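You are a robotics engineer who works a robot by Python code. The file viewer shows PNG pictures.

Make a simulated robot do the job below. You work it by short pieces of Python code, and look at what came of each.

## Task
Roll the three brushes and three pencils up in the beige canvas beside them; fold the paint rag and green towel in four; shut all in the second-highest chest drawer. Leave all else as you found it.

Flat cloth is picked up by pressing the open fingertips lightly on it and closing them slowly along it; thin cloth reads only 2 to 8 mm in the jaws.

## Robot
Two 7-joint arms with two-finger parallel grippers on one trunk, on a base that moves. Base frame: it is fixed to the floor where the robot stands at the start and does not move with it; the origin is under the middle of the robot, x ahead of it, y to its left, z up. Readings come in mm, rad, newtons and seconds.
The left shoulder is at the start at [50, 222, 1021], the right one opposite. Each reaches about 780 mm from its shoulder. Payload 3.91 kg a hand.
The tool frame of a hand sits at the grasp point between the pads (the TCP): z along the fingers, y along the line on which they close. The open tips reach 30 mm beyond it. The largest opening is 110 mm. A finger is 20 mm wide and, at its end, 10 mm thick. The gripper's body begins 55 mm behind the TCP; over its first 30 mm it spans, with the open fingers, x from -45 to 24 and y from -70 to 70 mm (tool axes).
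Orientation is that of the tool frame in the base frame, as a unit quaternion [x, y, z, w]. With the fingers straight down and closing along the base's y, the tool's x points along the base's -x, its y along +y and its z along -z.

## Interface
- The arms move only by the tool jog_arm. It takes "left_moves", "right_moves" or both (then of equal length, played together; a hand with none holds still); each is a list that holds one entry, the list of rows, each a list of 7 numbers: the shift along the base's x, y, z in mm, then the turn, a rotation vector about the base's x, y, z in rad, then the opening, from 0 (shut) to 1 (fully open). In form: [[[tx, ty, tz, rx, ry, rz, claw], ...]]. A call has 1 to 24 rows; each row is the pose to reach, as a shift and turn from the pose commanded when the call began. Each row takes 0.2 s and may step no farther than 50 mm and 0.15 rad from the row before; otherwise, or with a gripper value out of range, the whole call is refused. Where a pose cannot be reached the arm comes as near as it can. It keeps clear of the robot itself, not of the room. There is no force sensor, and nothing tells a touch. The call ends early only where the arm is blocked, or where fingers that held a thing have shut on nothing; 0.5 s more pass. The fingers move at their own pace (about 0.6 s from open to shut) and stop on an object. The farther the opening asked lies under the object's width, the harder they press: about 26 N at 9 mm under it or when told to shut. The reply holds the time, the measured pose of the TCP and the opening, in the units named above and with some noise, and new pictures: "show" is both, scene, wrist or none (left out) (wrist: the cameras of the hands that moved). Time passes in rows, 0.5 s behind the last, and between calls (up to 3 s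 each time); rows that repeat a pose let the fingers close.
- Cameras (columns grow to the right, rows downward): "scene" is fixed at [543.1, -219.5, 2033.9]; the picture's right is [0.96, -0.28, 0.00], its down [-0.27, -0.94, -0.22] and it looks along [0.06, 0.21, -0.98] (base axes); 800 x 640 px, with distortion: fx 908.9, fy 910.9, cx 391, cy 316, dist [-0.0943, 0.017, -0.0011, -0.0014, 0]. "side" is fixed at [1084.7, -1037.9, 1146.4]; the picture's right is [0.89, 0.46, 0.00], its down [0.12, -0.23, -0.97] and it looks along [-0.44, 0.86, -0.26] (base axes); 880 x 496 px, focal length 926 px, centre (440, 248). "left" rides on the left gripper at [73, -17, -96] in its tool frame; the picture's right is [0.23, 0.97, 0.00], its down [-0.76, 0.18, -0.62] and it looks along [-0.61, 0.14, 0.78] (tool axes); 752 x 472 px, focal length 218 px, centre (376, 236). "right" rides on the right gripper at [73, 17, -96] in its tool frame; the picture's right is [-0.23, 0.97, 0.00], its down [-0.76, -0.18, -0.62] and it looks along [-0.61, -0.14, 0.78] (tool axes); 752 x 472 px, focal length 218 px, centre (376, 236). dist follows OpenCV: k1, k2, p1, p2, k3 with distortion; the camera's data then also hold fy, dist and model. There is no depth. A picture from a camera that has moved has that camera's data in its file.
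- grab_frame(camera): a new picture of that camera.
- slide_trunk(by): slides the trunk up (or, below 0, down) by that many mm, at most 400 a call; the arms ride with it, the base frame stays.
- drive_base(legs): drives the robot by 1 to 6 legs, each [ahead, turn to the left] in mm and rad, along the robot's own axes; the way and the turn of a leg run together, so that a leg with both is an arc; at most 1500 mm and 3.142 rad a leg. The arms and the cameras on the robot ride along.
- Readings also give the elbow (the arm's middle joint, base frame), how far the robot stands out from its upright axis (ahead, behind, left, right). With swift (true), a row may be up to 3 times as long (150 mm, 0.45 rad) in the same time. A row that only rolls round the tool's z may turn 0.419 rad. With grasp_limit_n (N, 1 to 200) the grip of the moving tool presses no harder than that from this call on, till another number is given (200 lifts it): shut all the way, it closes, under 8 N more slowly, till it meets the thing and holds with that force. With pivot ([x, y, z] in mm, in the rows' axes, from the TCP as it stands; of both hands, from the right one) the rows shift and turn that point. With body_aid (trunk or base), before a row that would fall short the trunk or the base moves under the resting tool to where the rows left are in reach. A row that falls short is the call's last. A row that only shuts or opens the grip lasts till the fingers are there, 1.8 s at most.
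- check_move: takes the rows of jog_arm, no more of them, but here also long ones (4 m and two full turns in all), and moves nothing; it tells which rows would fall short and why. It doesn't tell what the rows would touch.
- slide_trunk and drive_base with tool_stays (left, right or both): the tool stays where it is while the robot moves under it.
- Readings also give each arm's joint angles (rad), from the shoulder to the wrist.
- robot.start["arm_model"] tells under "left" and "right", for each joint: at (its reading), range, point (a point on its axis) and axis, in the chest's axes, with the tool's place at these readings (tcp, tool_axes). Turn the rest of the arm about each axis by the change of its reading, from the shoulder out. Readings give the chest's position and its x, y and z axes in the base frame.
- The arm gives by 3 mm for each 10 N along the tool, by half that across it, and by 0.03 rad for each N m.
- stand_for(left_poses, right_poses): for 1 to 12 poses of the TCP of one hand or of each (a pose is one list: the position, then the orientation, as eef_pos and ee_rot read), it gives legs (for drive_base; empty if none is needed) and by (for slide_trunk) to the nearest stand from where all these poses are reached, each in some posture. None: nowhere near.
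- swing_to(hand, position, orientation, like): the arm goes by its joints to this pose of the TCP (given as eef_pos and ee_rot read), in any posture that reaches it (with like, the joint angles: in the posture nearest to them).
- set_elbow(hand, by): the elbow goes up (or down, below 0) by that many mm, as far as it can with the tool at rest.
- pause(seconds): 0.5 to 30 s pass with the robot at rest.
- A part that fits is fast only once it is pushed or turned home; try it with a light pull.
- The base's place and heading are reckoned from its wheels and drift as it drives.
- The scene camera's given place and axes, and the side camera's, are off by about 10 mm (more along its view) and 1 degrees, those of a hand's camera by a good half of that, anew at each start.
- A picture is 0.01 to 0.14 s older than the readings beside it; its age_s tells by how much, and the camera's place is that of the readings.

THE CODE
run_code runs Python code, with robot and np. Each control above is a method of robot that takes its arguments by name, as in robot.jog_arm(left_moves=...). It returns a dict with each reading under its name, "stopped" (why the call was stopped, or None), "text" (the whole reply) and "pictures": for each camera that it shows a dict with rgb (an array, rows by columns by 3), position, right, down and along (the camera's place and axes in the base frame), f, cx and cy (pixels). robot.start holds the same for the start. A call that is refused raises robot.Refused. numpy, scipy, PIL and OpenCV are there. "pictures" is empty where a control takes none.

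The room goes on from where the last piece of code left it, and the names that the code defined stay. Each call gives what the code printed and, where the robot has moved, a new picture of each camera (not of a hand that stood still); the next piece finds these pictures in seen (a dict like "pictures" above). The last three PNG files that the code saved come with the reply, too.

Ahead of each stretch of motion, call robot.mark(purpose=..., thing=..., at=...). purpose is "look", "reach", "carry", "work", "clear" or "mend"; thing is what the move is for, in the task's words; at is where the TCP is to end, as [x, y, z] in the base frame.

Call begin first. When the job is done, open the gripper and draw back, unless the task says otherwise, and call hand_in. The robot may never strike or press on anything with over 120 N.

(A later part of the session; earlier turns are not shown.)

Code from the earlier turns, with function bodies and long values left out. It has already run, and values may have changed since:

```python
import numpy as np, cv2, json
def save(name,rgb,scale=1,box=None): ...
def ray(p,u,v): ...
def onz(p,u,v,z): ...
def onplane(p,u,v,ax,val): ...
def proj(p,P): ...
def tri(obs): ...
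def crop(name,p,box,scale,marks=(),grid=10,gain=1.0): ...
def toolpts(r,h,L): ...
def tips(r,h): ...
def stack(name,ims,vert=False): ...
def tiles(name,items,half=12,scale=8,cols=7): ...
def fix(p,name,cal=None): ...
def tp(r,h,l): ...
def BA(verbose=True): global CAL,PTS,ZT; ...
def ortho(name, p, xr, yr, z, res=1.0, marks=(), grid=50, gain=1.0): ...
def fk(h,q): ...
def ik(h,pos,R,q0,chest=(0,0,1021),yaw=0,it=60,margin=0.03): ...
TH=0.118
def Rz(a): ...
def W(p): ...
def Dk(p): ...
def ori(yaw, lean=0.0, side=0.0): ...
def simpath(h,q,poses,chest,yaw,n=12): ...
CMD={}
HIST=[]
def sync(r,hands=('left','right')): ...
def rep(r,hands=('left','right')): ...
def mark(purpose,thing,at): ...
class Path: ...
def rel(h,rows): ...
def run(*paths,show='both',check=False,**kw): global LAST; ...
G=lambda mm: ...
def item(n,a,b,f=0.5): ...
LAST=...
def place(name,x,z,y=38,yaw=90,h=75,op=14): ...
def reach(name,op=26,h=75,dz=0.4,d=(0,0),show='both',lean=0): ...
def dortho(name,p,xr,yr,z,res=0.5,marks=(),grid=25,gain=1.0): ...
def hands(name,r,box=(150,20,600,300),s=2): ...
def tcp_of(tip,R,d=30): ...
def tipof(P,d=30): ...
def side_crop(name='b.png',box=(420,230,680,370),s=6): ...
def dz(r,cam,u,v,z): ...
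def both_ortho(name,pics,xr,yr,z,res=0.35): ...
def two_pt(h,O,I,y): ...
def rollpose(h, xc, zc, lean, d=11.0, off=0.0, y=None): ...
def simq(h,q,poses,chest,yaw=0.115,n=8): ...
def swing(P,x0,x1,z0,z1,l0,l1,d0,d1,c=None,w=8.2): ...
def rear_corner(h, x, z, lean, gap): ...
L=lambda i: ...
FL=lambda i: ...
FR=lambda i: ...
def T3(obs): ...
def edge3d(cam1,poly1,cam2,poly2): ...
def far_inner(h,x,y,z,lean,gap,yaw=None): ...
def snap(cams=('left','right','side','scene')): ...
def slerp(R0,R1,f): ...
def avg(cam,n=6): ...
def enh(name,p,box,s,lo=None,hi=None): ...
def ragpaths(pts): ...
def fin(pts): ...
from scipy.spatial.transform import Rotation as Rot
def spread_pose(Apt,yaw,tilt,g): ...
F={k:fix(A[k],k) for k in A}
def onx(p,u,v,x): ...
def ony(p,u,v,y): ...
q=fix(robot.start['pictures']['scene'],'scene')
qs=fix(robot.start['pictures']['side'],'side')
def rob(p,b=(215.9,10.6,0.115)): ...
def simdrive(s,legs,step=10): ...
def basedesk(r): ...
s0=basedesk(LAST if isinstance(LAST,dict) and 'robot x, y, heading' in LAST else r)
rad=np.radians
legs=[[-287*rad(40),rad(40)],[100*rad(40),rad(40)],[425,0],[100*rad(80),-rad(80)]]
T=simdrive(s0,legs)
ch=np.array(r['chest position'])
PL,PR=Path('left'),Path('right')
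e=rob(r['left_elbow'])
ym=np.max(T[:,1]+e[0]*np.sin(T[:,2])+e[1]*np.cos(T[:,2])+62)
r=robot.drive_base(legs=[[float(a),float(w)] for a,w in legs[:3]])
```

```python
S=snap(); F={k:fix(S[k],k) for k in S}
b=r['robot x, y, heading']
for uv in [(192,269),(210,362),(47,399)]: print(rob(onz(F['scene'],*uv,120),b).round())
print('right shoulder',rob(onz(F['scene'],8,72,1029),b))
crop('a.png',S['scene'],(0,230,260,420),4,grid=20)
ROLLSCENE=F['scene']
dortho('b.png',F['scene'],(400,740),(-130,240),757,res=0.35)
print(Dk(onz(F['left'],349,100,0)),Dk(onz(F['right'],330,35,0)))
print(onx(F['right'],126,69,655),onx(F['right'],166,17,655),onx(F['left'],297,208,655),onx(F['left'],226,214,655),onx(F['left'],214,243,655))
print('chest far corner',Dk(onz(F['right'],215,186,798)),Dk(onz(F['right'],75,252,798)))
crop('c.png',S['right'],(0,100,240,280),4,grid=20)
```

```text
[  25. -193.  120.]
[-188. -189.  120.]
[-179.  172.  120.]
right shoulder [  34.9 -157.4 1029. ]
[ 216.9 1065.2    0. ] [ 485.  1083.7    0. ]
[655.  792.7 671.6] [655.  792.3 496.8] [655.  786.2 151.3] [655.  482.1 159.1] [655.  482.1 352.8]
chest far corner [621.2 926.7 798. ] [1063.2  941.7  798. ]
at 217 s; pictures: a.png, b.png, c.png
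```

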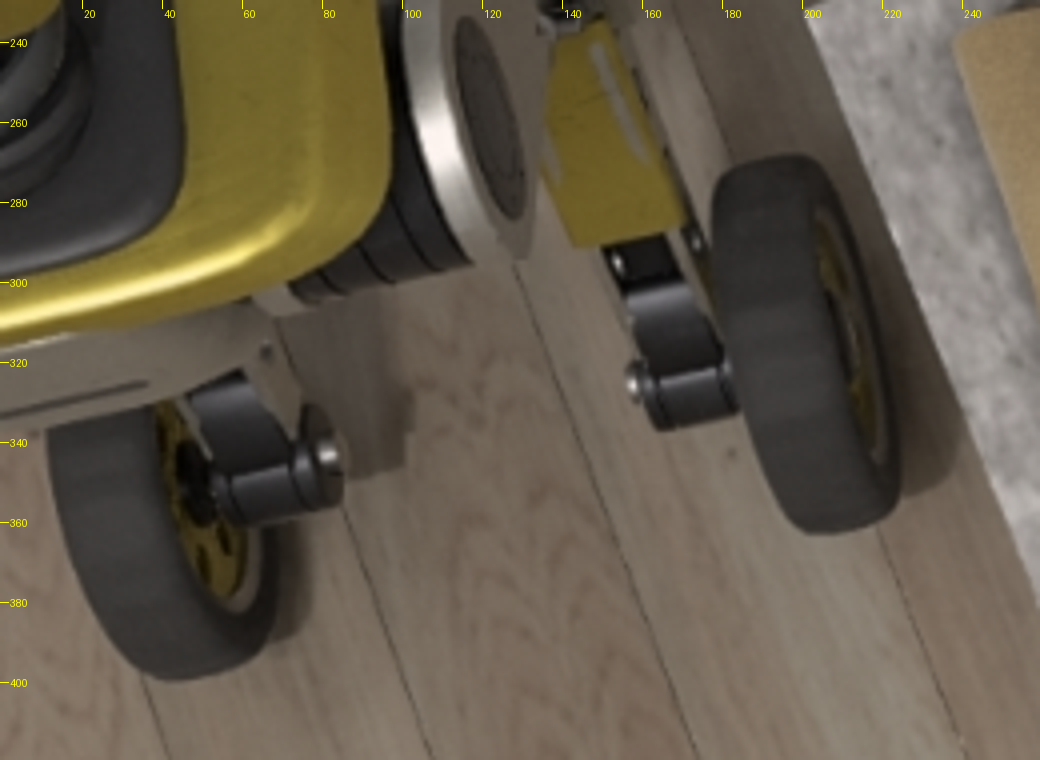

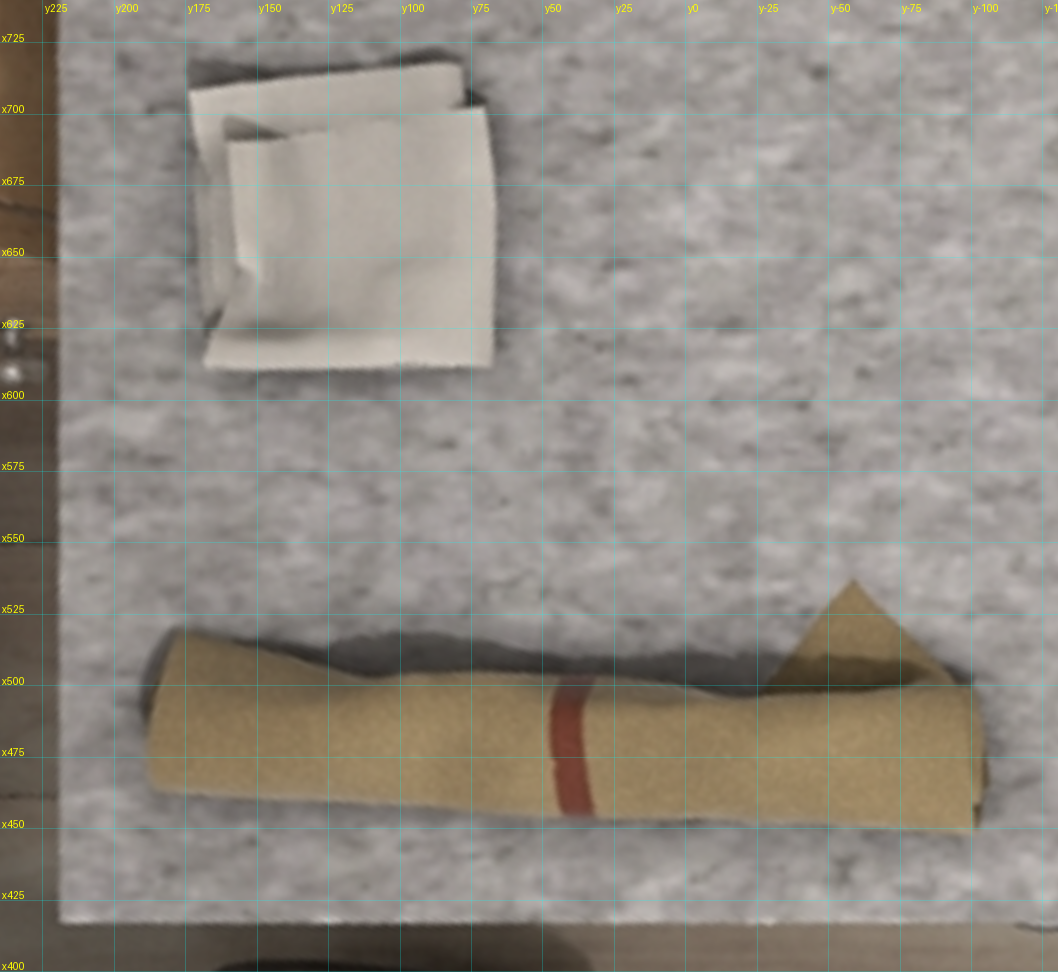

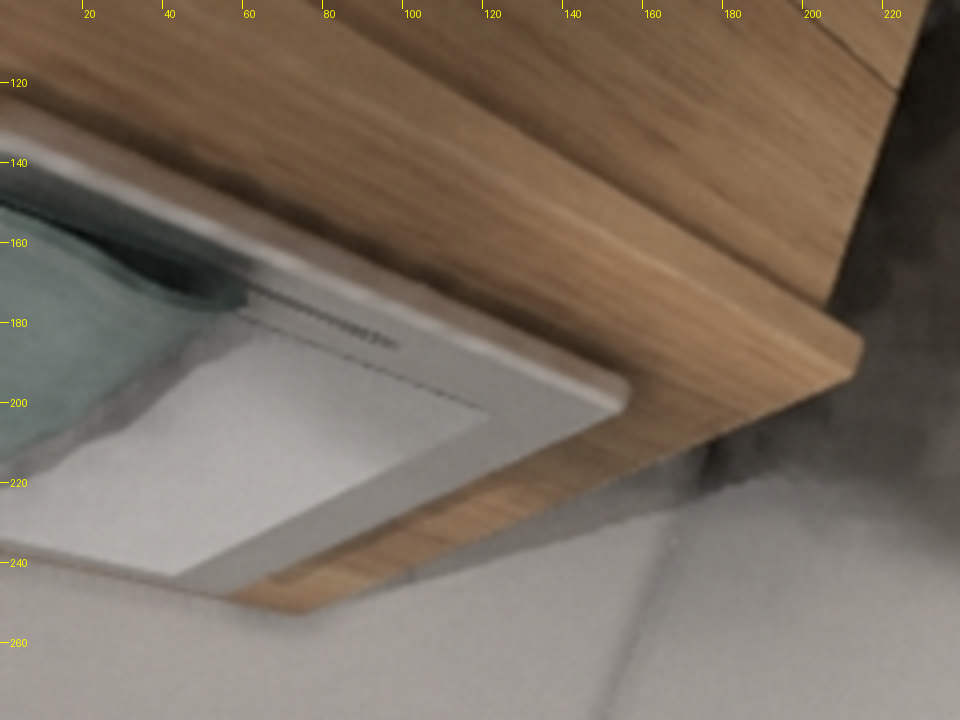

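```python
r=robot.drive_base(legs=[[148.,-1.418]]); sync(r); print(r['text']); print(basedesk(r))
S=snap(); F={k:fix(S[k],k) for k in S}
```

```text
clock: 220.6
left_eef_pos: [665.2, 645.6, 1009.9]
left_ee_rot: [0.679, 0.723, 0.096, 0.089]
left_finger_gap: 34.6
left_joint angles: [1.929, 0.485, -1.529, 1.531, 1.651, -1.662, -0.52]
left_elbow: [454.0, 871.0, 1126.0]
right_eef_pos: [657.3, 404.4, 1010.0]
right_ee_rot: [-0.033, 0.976, 0.007, 0.216]
right_finger_gap: 44.3
right_joint angles: [1.737, 0.639, -1.258, 1.827, 1.396, -1.766, 1.133]
right_elbow: [491.0, 145.0, 1077.0]
trunk travel left (down, up): [-271.0, 211.0]
robot x, y, heading: [175.0, 507.8, 0.064]
stands out: [540.0, 290.0, 400.0, 450.0]
chest position: [171.5, 509.3, 1029.1]
chest axes: [[0.998, 0.064, 0.0], [-0.064, 0.998, 0.0001], [0.0, -0.0001, 1.0]]
(np.float64(233.5645045393985), np.float64(483.6666850417396), -0.05399999999999999)
at 221 s; pictures: scene, right, left, side
```

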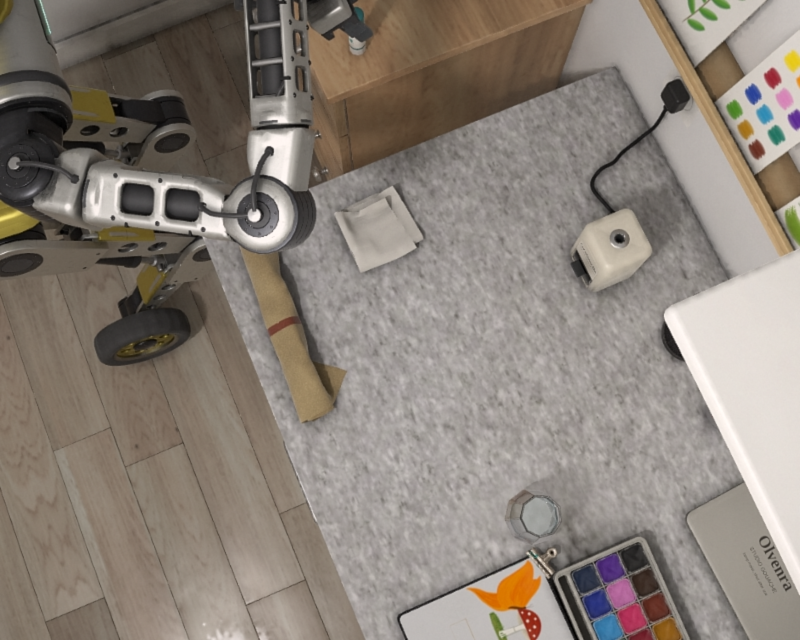

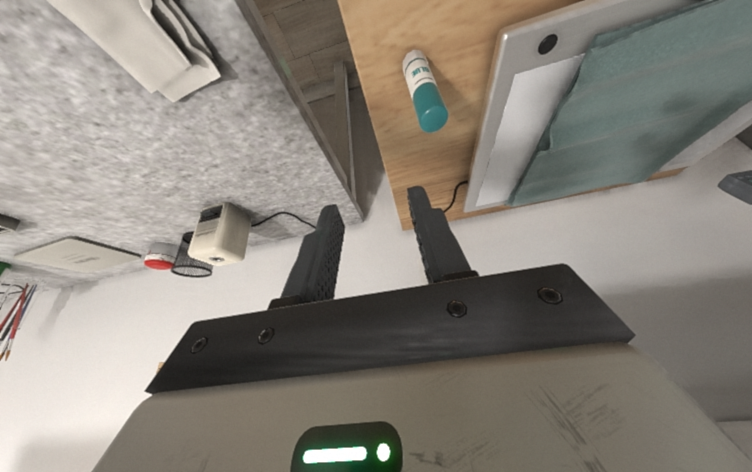

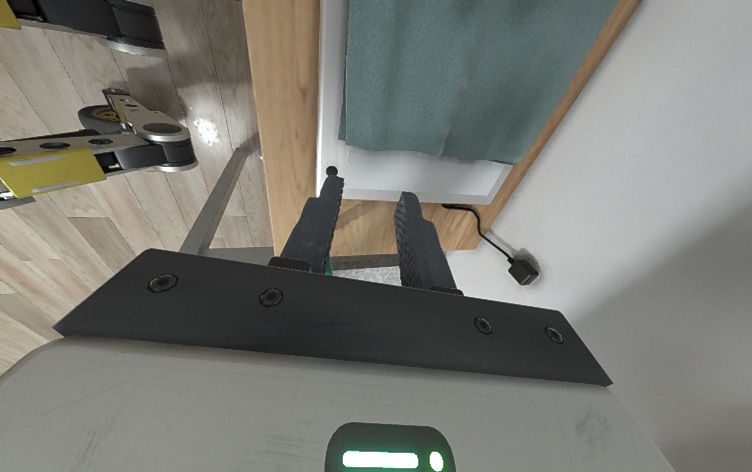

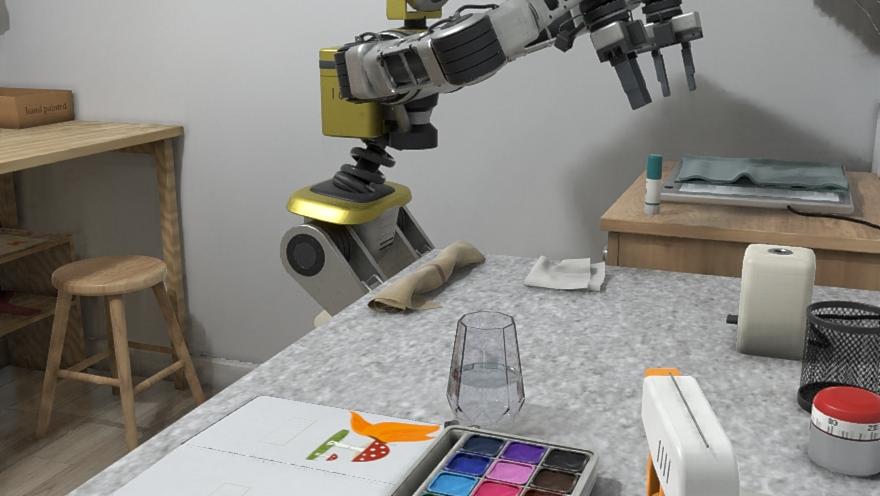

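```python
A={c:avg(c,3) for c in ('side','left','right','scene')}
F={k:fix(A[k],k) for k in A}
crop('a.png',A['right'],(470,0,752,230),4.5,grid=20)
crop('b.png',A['left'],(300,0,640,240),4,grid=20)
crop('c.png',A['side'],(590,30,880,240),4.5,grid=20)
P=Path('right').by([0,0,5],n=1); print(P.__dict__); print(Path.__dict__.keys())
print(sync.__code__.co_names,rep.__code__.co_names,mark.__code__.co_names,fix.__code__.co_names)
print({k:(v if k!='rgb' else None) for k,v in A['left'].items()})
```

```text
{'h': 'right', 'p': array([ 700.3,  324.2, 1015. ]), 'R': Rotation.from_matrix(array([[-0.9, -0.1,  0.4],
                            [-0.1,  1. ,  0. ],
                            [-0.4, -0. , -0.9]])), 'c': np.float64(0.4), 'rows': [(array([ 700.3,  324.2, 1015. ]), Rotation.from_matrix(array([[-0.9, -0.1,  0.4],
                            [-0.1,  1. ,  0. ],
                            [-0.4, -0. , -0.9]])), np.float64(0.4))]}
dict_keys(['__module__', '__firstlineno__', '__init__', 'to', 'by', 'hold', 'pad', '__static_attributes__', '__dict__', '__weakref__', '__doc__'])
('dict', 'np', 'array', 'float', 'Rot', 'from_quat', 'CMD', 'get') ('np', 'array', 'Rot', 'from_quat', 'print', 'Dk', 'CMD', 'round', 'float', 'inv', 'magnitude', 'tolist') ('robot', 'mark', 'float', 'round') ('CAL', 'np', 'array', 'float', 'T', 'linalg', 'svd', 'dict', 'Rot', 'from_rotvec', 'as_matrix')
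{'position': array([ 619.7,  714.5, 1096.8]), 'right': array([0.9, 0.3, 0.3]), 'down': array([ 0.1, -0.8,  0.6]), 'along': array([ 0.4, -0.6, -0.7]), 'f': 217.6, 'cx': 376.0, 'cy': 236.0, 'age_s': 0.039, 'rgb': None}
at 221 s; pictures: a.png, b.png, c.png
```

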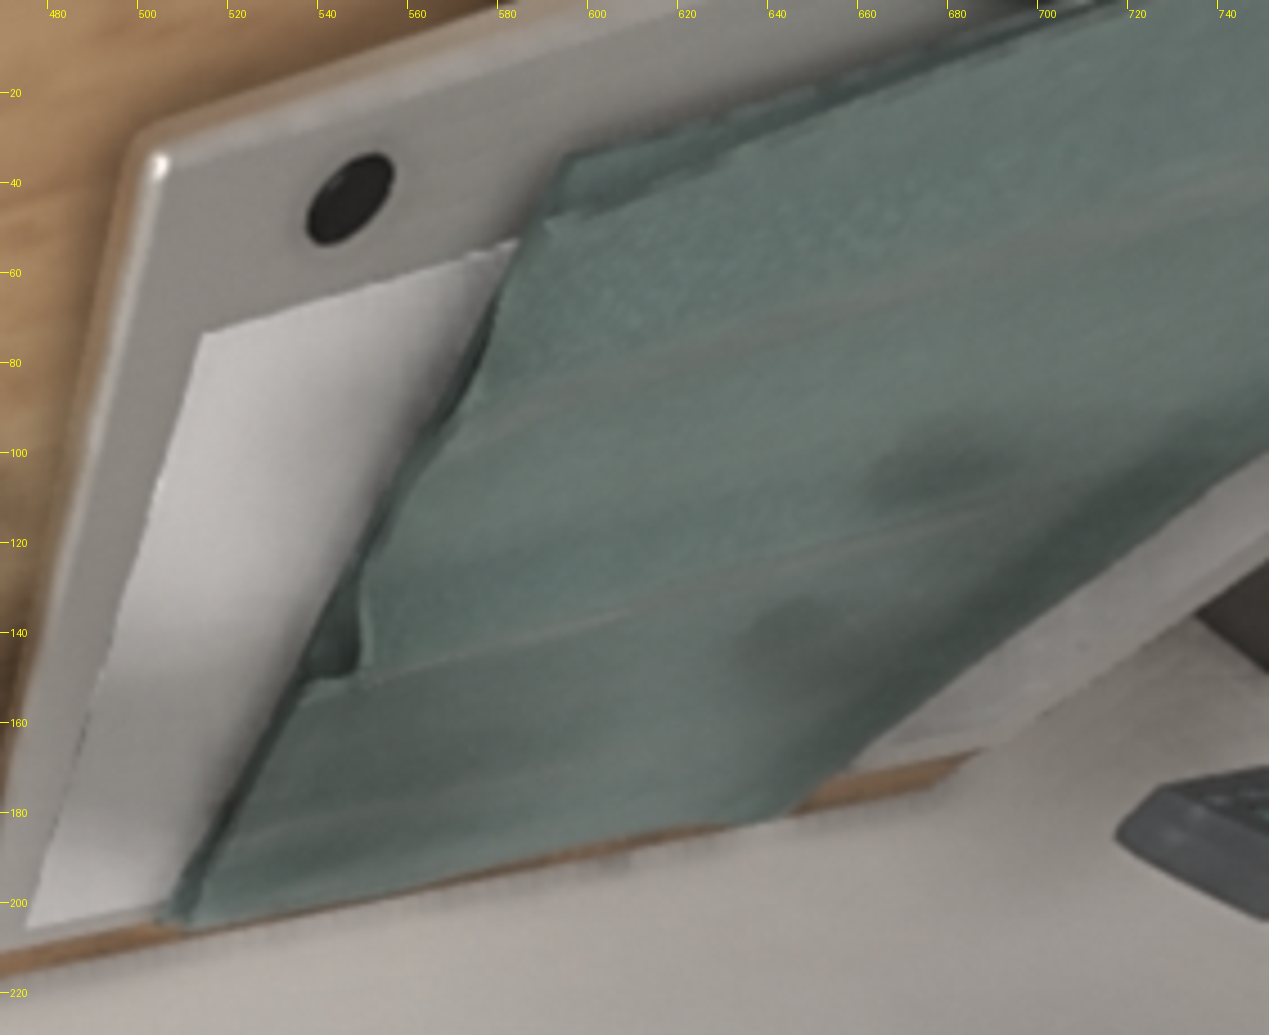

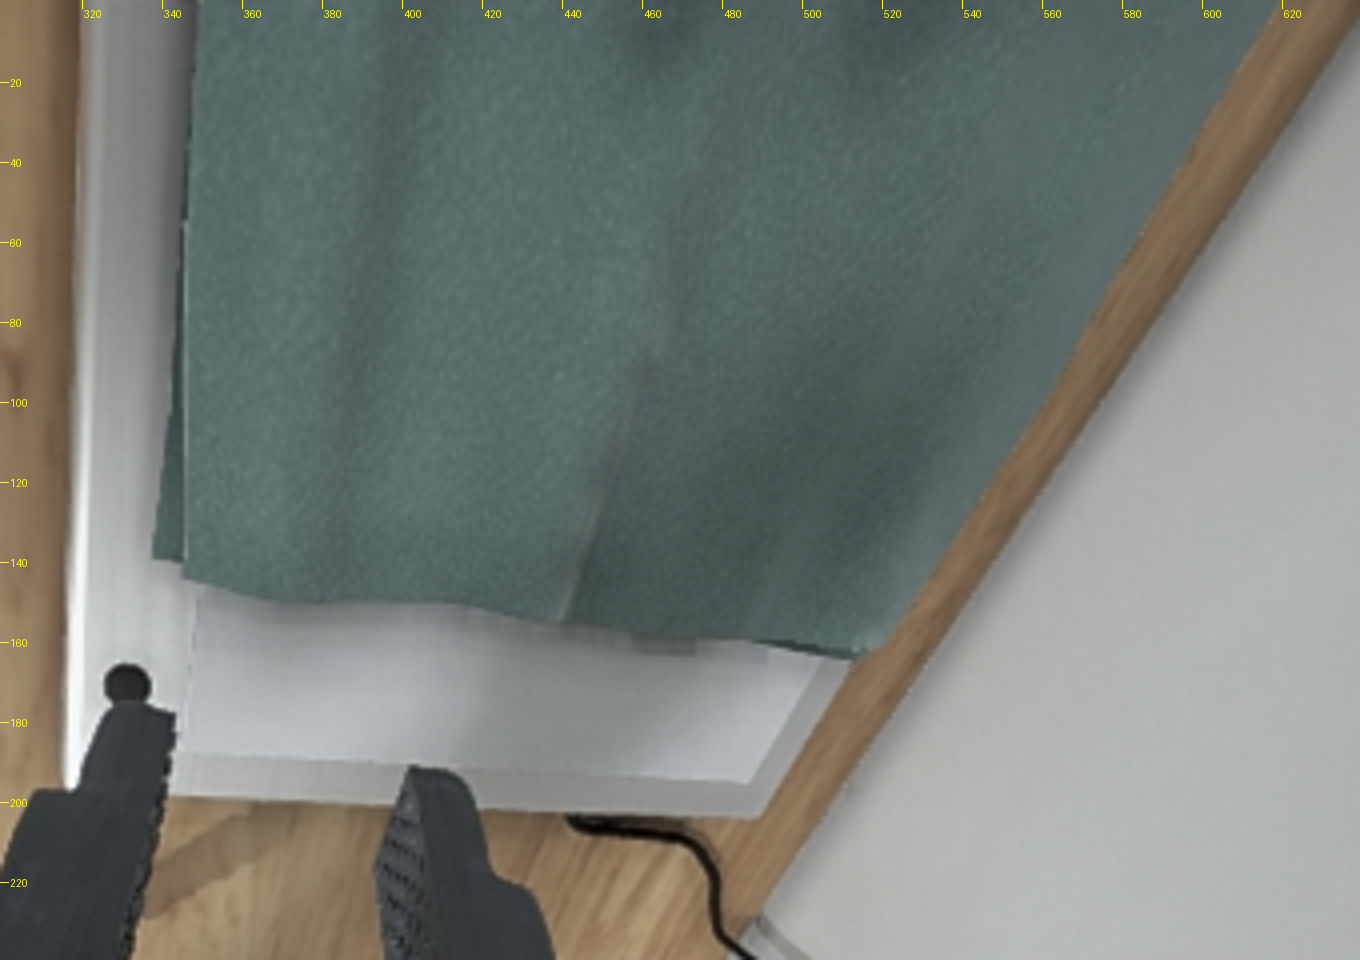

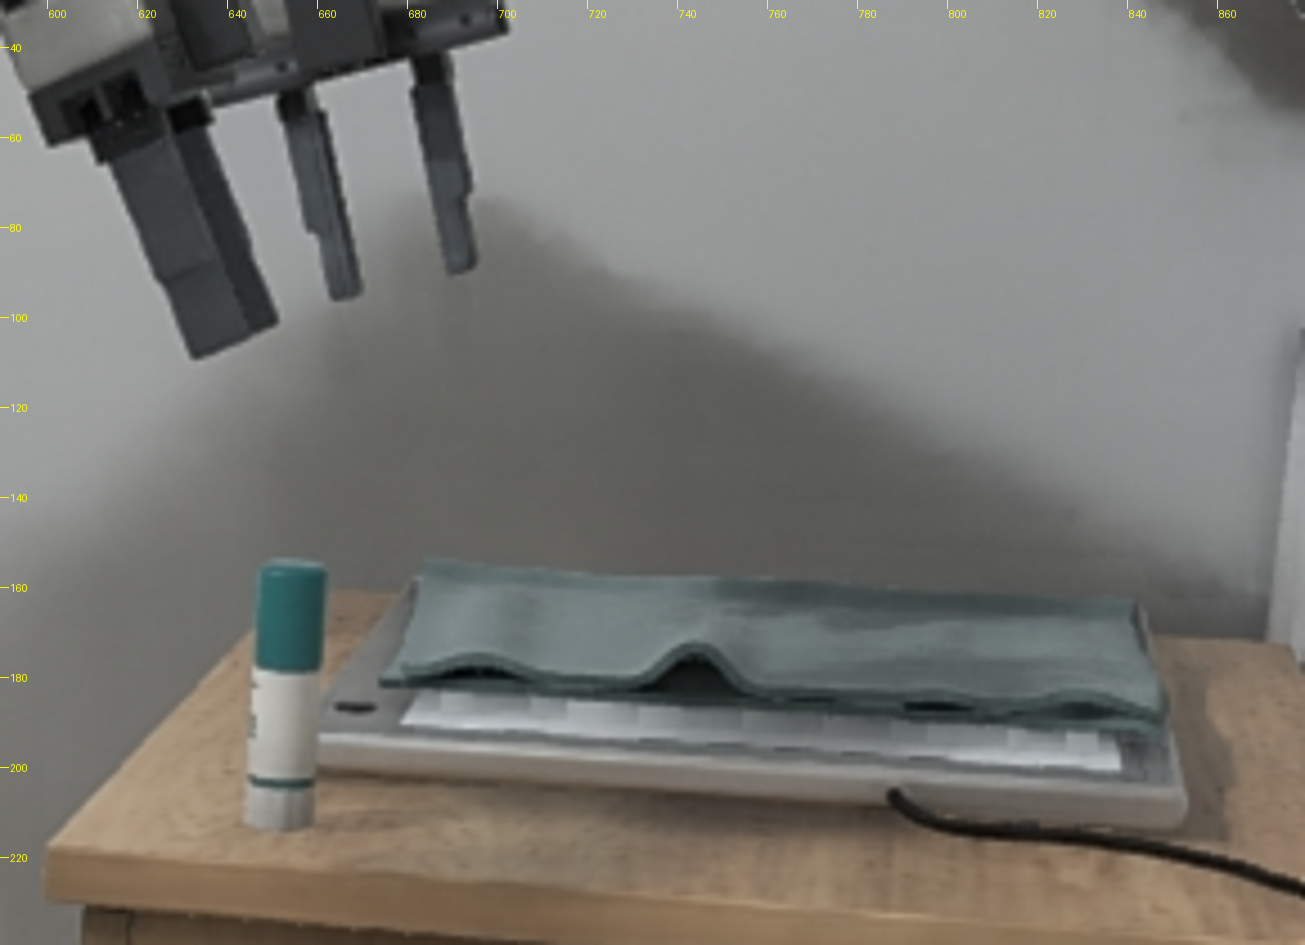

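```python
crop('a.png',A['right'],(140,20,470,250),3.8,grid=20)
crop('b.png',A['scene'],(300,0,400,70),9,grid=10)
from scipy.optimize import least_squares
def xf(D,p,vec=False):
    c,s=np.cos(D[2]),np.sin(D[2]); p=np.array(p,float); c0=np.array([175.,508.,0]) 
    M=np.array([[c,-s,0],[s,c,0],[0,0,1]])
    return M@p if vec else M@(p-c0)+c0+np.array([D[0],D[1],0])
def xpic(D,p):
    q=dict(p); q['position']=xf(D,p['position'])
    for k in('right','down','along'): q[k]=xf(D,p[k],True)
    return q
OBS=[dict(side=(654.5,155.5),scene=(355,15.5),right=(433,119)),
     dict(side=(668,186.5),right=(547,44),left=(331,171)),
     dict(side=(674,182),right=(595,34),left=(337.5,139)),
     dict(side=(678.5,190),right=(514.5,73.5)),
     dict(side=(838,200),right=(475.5,205.5),left=(487,195)),
     dict(side=(743,172.5),right=(549.5,149),left=(440,155)),
     dict(scene=(615,68),right=(362,222))]
def toolpt(r,h,loc): return np.array(r[h+'_eef_pos'])+Rot.from_quat(r[h+'_ee_rot']).apply(loc)
TIPS=[('side',(666,95.5),toolpt(r,'left',[0,-22.3,30])),('side',(692,89.5),toolpt(r,'left',[0,22.3,30])),('side',(639,106.5),toolpt(r,'right',[0,-32,30]))]
def res(D,verbose=False):
    FF={k:(xpic(D,F[k]) if k in('left','right') else F[k]) for k in F}; out=[]
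    for o in OBS:
        X,e=tri([(FF[k],*uv) for k,uv in o.items()])
        for k,uv in o.items(): out+=list(np.array(proj(FF[k],X)[:2])-uv)
        if verbose: print(Dk(X).round(1),e)
    for k,uv,X in TIPS:
        d=np.array(proj(FF[k],xf(D,X))[:2])-uv; out+=list(d)
        if verbose: print(d)
    return np.array(out)
sol=least_squares(res,[0,0,0],x_scale=[10,10,0.02],diff_step=None,loss='soft_l1'); print(sol.x,np.sqrt(np.mean(sol.fun**2))); res(sol.x,True)
```

```text
[ 12.5 -11.5   0. ] 0.9142414782870052
[740.9 379.6 896.4] [0.7, 0.8, 0.3]
[750.8 503.6 823.6] [0.8, 1.1, 0.9]
[755.2 545.4 824.8] [1.3, 1.4, 1.2]
[772.  482.  822.2] [0.3, 0.3]
[1026.5  482.8  822.6] [1.2, 1.5, 1.9]
[876.  549.2 849.2] [3.6, 1.5, 5.1]
[1109.8  218.5  750.9] [0.2, 0.2]
[0.8 0.6]
[-0.1  0.9]
[-0.3  1.2]
at 221 s; pictures: a.png, b.png
```

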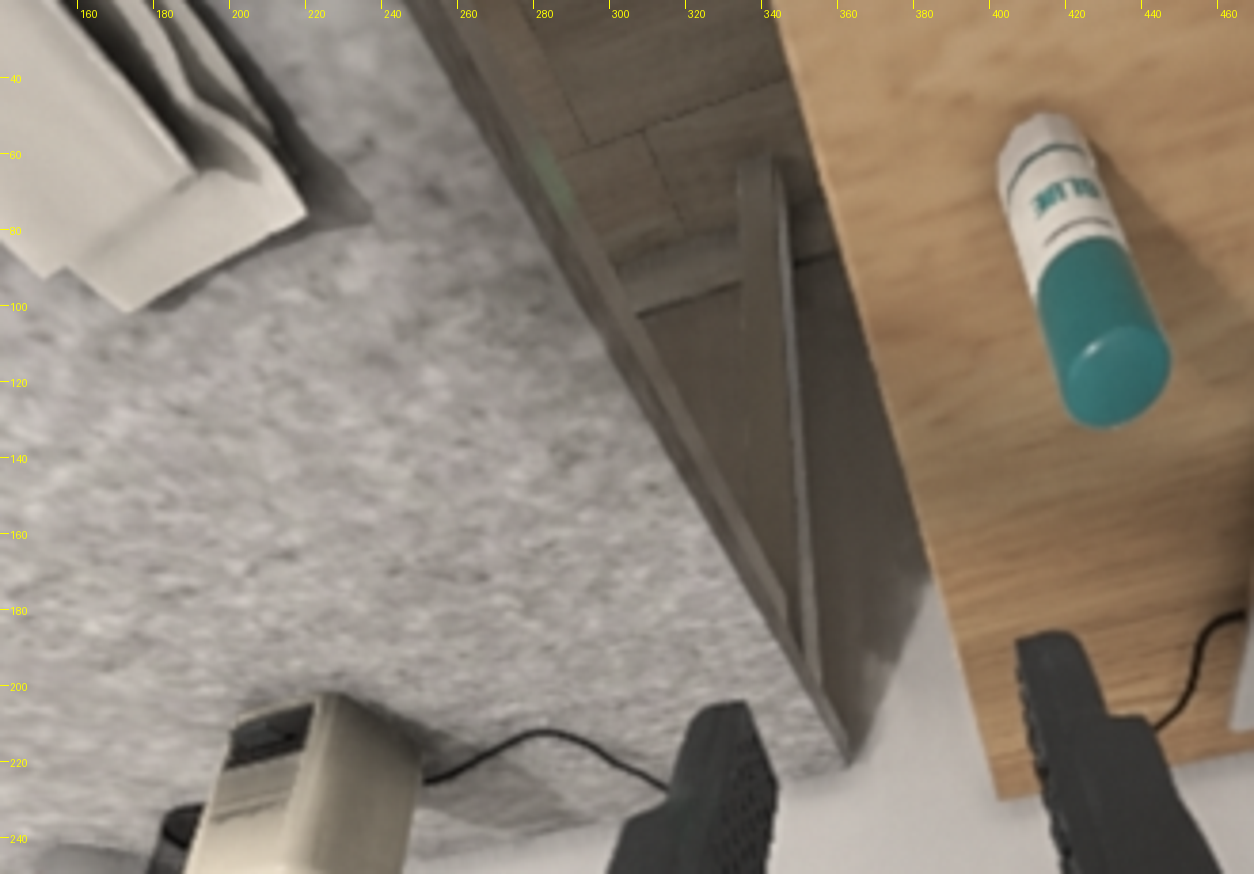

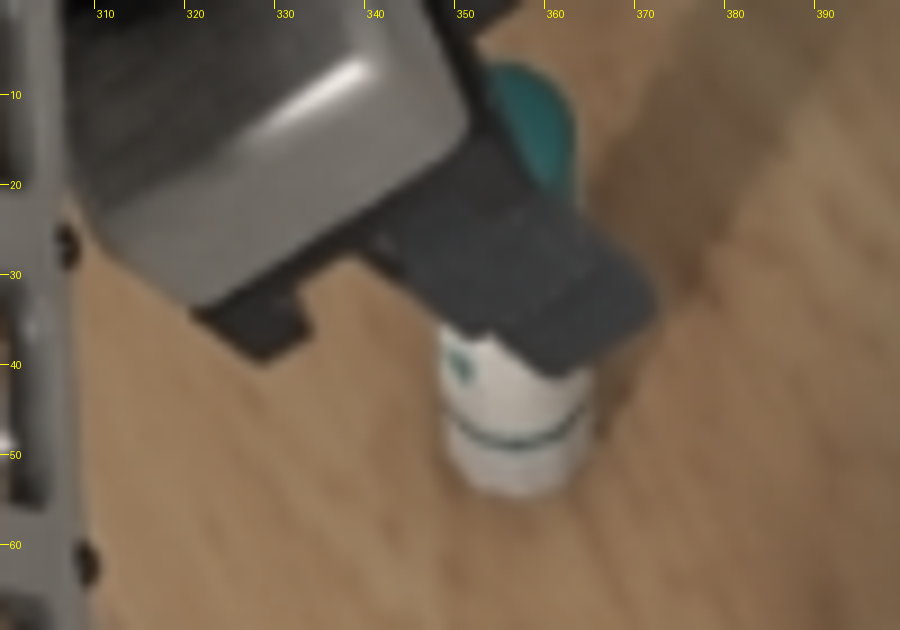

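```python
DR=np.array(sol.x); print(DR.tolist())
def conv(r):
    if r.get('_c'): return r
    r=dict(r); r['_c']=True; Rz=Rot.from_rotvec([0,0,DR[2]])
    for h in('left','right'):
        if h+'_eef_pos' in r:
            r[h+'_eef_pos']=xf(DR,r[h+'_eef_pos']).tolist(); r[h+'_ee_rot']=(Rz*Rot.from_quat(r[h+'_ee_rot'])).as_quat().tolist(); r[h+'_elbow']=xf(DR,r[h+'_elbow']).tolist()
    if 'chest position' in r: r['chest position']=xf(DR,r['chest position']).tolist()
    if 'robot x, y, heading' in r:
        b=r['robot x, y, heading']; p=xf(DR,[b[0],b[1],0]); r['robot x, y, heading']=[p[0],p[1],b[2]+DR[2]]
    r['pictures']={k:(xpic(DR,p) if k in('left','right') else p) for k,p in r.get('pictures',{}).items()}
    return r
def snap(cams=('left','right','side','scene')):
    return {c:conv(robot.grab_frame(camera=c))['pictures'][c] for c in cams}
def relrows(P,i0=0,i1=None):
    c=CMD[P.h]; Ri=Rot.from_rotvec([0,0,-DR[2]]); out=[]
    for p,R,cl in P.rows[i0:i1]:
        out.append([float(x) for x in list(Ri.apply(W(p)-c['p']))+list(Ri.apply((R*c['R'].inv()).as_rotvec()))+[cl]])
    return out
def status(r,hs=('left','right')):
    for h in hs:
        p=np.array(r[h+'_eef_pos']); e=Dk(p)-Dk(CMD[h]['p']); re=(Rot.from_quat(r[h+'_ee_rot'])*CMD[h]['R'].inv()).magnitude()
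        print(h,'desk',Dk(p).round(1),'err',e.round(1),'rot',round(float(re),3),'gap',r[h+'_finger_gap'],'q',np.round(r[h+'_joint angles'],2).tolist(),'elbow',Dk(np.array(r[h+'_elbow'])).round())
    print('t',r['clock'],'stopped',r['stopped'],'base',np.round(basedesk(r),3).tolist(),'chest z',r['chest position'][2])
def chk(*paths):
    n=max(len(P.rows) for P in paths)
    for P in paths: P.pad(n)
    idx=np.unique(np.linspace(0,n-1,min(n,24)).round().astype(int))
    t=robot.check_move(**{P.h+'_moves':[[relrows(P)[i] for i in idx]] for P in paths})['text']
    print('check',n,'rows:',t); return 'every row is in reach' in t
def run(*paths,show='both',force=False,**kw):
    global LAST
    n=max(len(P.rows) for P in paths)
    for P in paths: P.pad(n)
    if not force and not chk(*paths): raise RuntimeError('not in reach')
    k=int(np.ceil(n/24)); cuts=np.linspace(0,n,k+1).round().astype(int)
    for a,b in zip(cuts[:-1],cuts[1:]):
        r=conv(robot.jog_arm(**{P.h+'_moves':[relrows(P,a,b)] for P in paths},show=show if b==n else 'none',**kw)); LAST=r; HIST.append(r)
        extra=[l for l in r['text'].split('\n') if not re_ok(l)]
        for P in paths:
            p,R,cl=P.rows[b-1]; CMD[P.h]={'p':W(p),'R':R,'c':cl}
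        if r['stopped'] or any('short' in l or 'reach' in l for l in extra):
            status(r,[P.h for P in paths]); print(extra); sync(r,[P.h for P in paths]); raise RuntimeError('stopped: %s'%r['stopped'])
    status(r,[P.h for P in paths])
    if extra: print(extra)
    return r
def re_ok(l): return l.split(':')[0] in ('clock','left_eef_pos','left_ee_rot','left_finger_gap','left_joint angles','left_elbow','right_eef_pos','right_ee_rot','right_finger_gap','right_joint angles','right_elbow',"left joints allow a turn about the tool's z of","right joints allow a turn about the tool's z of",'trunk travel left (down, up)','robot x, y, heading','stands out','chest position','chest axes')
r=conv(r); LAST=r; sync(r); status(r)
A={c:avg(c,3) for c in ('side','left','right')}; F={k:fix(A[k],k) for k in A}
for k,n in(('left','a.png'),('right','b.png')):
    q=dict(F[k]); q['rgb']=np.clip((q['rgb'].astype(float)-40)*2.0,0,255).astype(np.uint8); dortho(n,q,(690,1110),(440,830),828,res=0.42)
```

```text
[12.512146642288172, -11.518301677419972, 0.02145468971121556]
left desk [ 745.8  560.7 1009.9] err [0. 0. 0.] rot 0.0 gap 34.6 q [1.93, 0.48, -1.53, 1.53, 1.65, -1.66, -0.52] elbow [ 557.  805. 1126.]
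right desk [ 714.7  321.3 1010. ] err [0. 0. 0.] rot 0.0 gap 44.3 q [1.74, 0.64, -1.26, 1.83, 1.4, -1.77, 1.13] elbow [ 524.   79. 1077.]
t 220.6 stopped None base [244.638, 470.755, -0.033] chest z 1029.1
at 221 s; pictures: a.png, b.png
```

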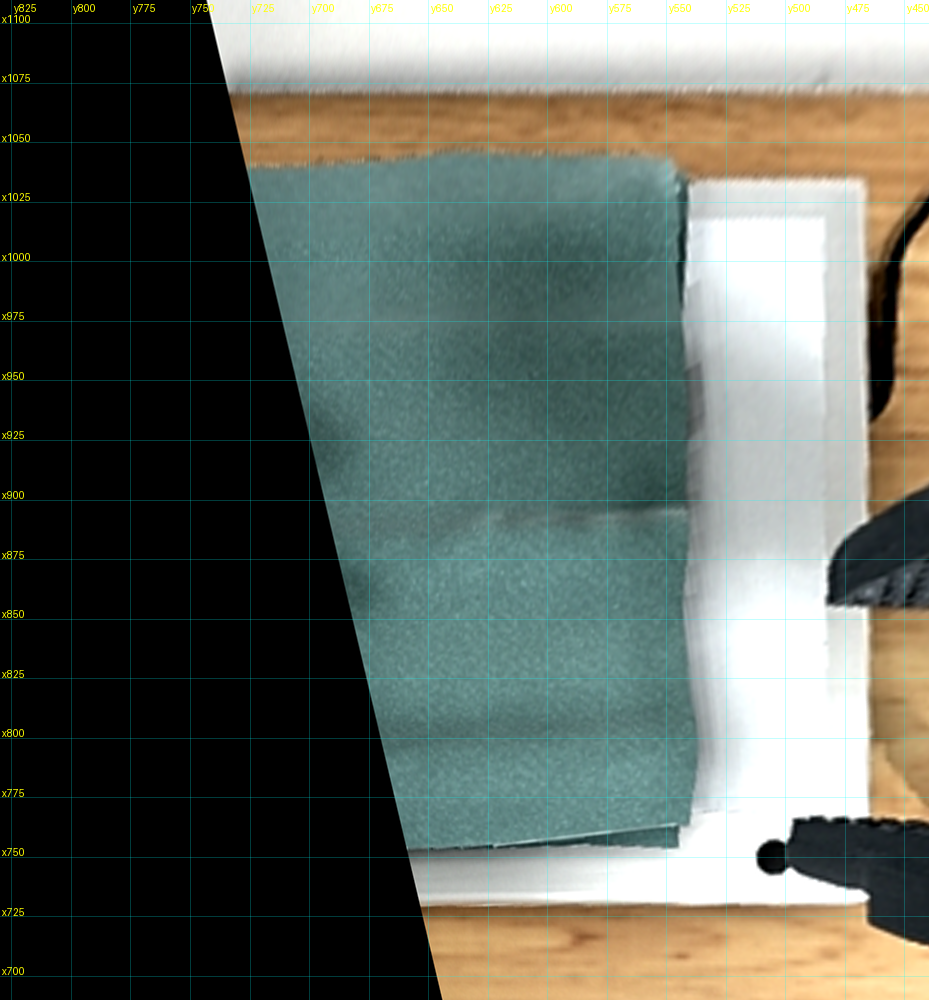

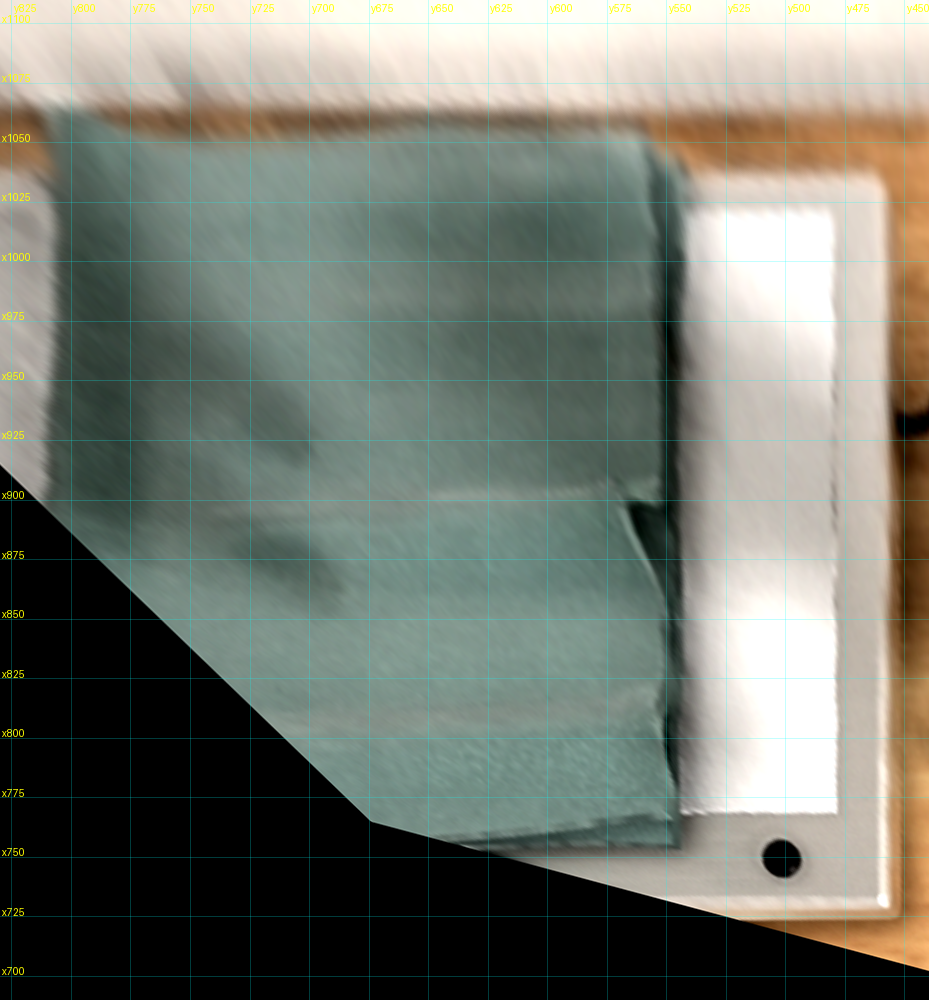

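```python
mark('reach','second-highest chest drawer',W(np.array([643,793,539])))
r=conv(robot.slide_trunk(by=150)); LAST=r; sync(r); status(r); print(r['stands out'],r['trunk travel left (down, up)'])
P=Path('left')
P.to(np.array([575,790,625]),ori(0,40,0),G(62),n=18,via=[(640,690,1060),(570,780,860)])
ch=np.array(r['chest position'])
print(simq('left',r['left_joint angles'],[(W(p),R) for p,R,c in P.rows[2::3]],ch,yaw=r['robot x, y, heading'][2]))
print([ (p+ (Rot.from_rotvec([0,0,-TH])*R).apply([0,0,30])).round().tolist() for p,R,c in P.rows])
chk(P)
```

```text
left desk [ 746.1  560.5 1159.1] err [0. 0. 0.] rot 0.0 gap 34.6 q [1.93, 0.48, -1.53, 1.53, 1.65, -1.66, -0.52] elbow [ 557.  805. 1275.]
right desk [ 715.   321.3 1159.2] err [0. 0. 0.] rot 0.0 gap 44.3 q [1.74, 0.64, -1.26, 1.83, 1.4, -1.77, 1.13] elbow [ 525.   79. 1226.]
t 223.0 stopped None base [244.737, 470.745, -0.033] chest z 1178.8
[540.0, 290.0, 400.0, 450.0] [-421.0, 61.0]
[(np.float64(0.0), [1.89, 1.23, -1.52, 2.31, 1.62, -1.57, -0.23], [420.0, 963.0, 1217.0]), (np.float64(19.0), [1.36, 1.61, -1.28, 2.46, 1.42, -1.3, -0.18], [317.0, 991.0, 1183.0]), (np.float64(26.1), [0.53, 1.91, -1.15, 2.46, 0.91, -0.58, 0.18], [273.0, 981.0, 1253.0]), (np.float64(0.0), [0.64, 1.78, -1.73, 2.38, -0.15, -0.54, 1.16], [281.0, 989.0, 1210.0]), (np.float64(0.0), [0.61, 1.47, -1.99, 2.03, -0.75, -0.68, 1.99], [329.0, 986.0, 1135.0]), (np.float64(0.0), [0.42, 1.12, -1.97, 1.57, -0.92, -0.82, 2.56], [360.0, 951.0, 1042.0])]
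[[736.0, 583.0, 1111.0], [719.0, 604.0, 1091.0], [702.0, 624.0, 1068.0], [687.0, 644.0, 1044.0], [673.0, 662.0, 1018.0], [660.0, 679.0, 991.0], [649.0, 695.0, 963.0], [638.0, 709.0, 933.0], [628.0, 723.0, 903.0], [620.0, 735.0, 872.0], [613.0, 746.0, 840.0], [607.0, 756.0, 807.0], [602.0, 765.0, 774.0], [598.0, 772.0, 740.0], [596.0, 778.0, 706.0], [594.0, 783.0, 671.0], [594.0, 787.0, 637.0], [594.0, 790.0, 602.0]]
check 18 rows: every row is in reach
at 223 s; pictures: scene, right, left, side
```

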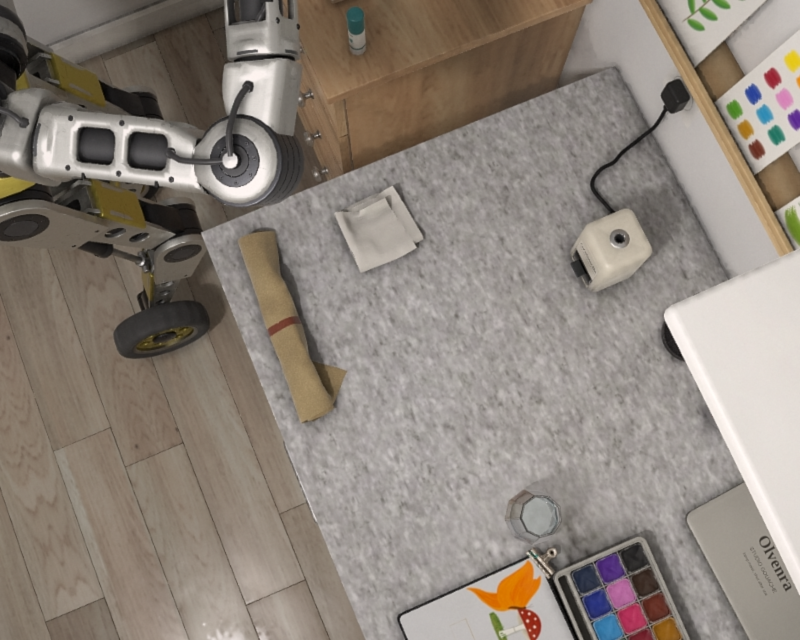

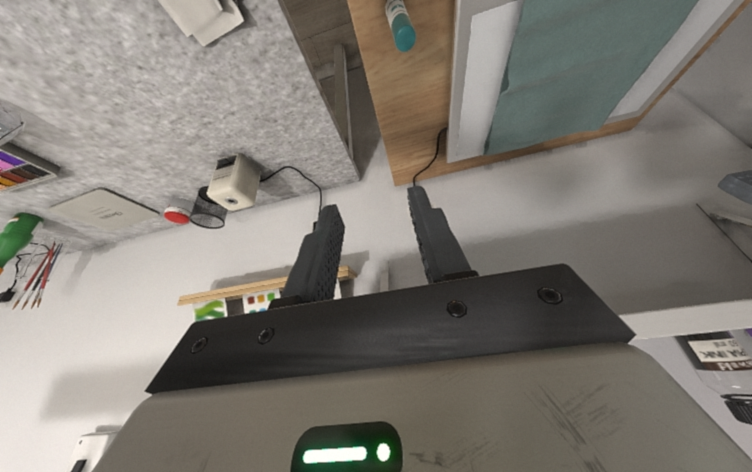

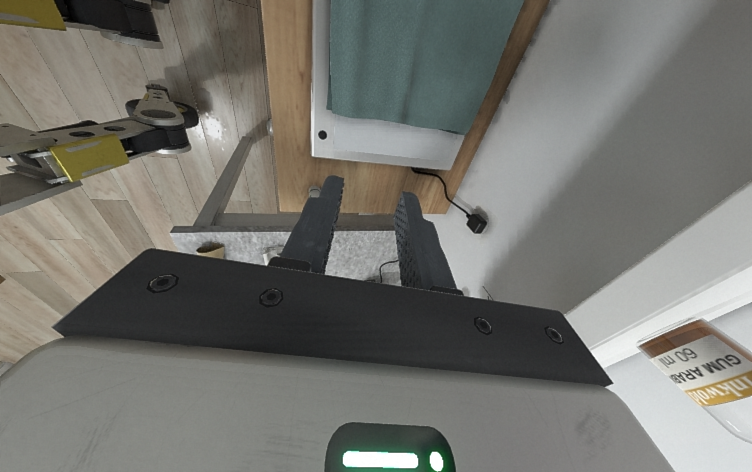

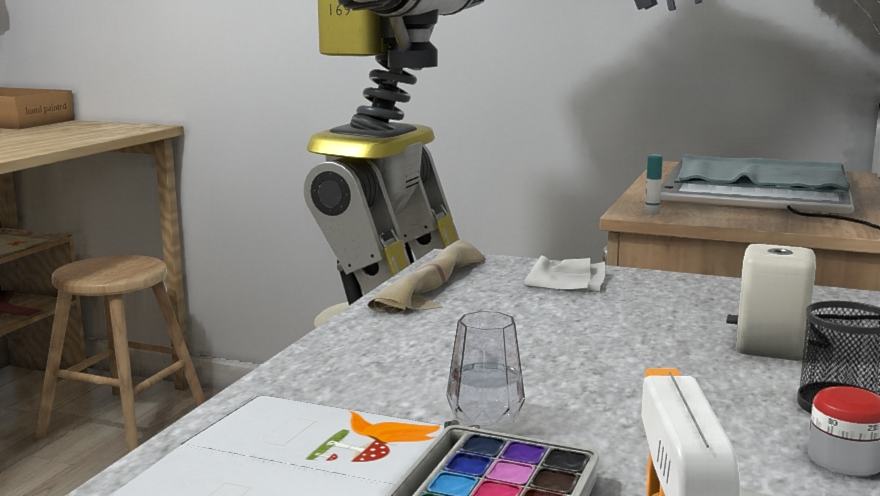

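```python
A={c:avg(c,2) for c in ('side','left','right','scene')}; F={k:fix(A[k],k) for k in A}
crop('a.png',A['left'],(500,120,752,472),3,grid=20)
crop('b.png',A['right'],(540,150,752,472),3,grid=20)
crop('c.png',A['scene'],(0,30,240,370),3.5,grid=20)
print(Dk(F['left']['position']),Dk(F['right']['position']))
for uv in [(565,313),(752,188),(605,368),(752,270),(645,345),(700,320)]:
    o,d=ray(F['left'],*uv); print('L',uv,Dk(d).round(3).tolist(),[onx(F['left'],*uv,x).round().tolist() for x in (930,1120)])
for uv in [(632,314),(752,299),(636,340),(752,328)]:
    o,d=ray(F['right'],*uv); print('R',uv,Dk(d).round(3).tolist(),[onx(F['right'],*uv,x).round().tolist() for x in (930,1120)])
```

```text
[ 713.6  627.1 1244.9] [ 610.4  341.  1213.5]
L (565, 313) [0.831, -0.521, -0.193] [[930.0, 491.0, 1195.0], [1120.0, 372.0, 1150.0]]
L (752, 188) [0.976, -0.053, -0.212] [[930.0, 615.0, 1198.0], [1120.0, 605.0, 1157.0]]
L (605, 368) [0.833, -0.552, -0.034] [[930.0, 484.0, 1236.0], [1120.0, 358.0, 1228.0]]
L (752, 270) [0.977, -0.195, -0.09] [[930.0, 584.0, 1225.0], [1120.0, 546.0, 1208.0]]
L (645, 345) [0.891, -0.451, -0.046] [[930.0, 518.0, 1234.0], [1120.0, 422.0, 1224.0]]
L (700, 320) [0.941, -0.334, -0.049] [[930.0, 550.0, 1234.0], [1120.0, 483.0, 1224.0]]
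R (632, 314) [0.818, 0.575, -0.009] [[930.0, 566.0, 1210.0], [1120.0, 699.0, 1208.0]]
R (752, 299) [0.691, 0.723, -0.007] [[930.0, 676.0, 1210.0], [1120.0, 875.0, 1208.0]]
R (636, 340) [0.83, 0.555, 0.058] [[930.0, 555.0, 1236.0], [1120.0, 682.0, 1249.0]]
R (752, 328) [0.711, 0.702, 0.051] [[930.0, 657.0, 1236.0], [1120.0, 844.0, 1250.0]]
at 223 s; pictures: a.png, b.png, c.png
```

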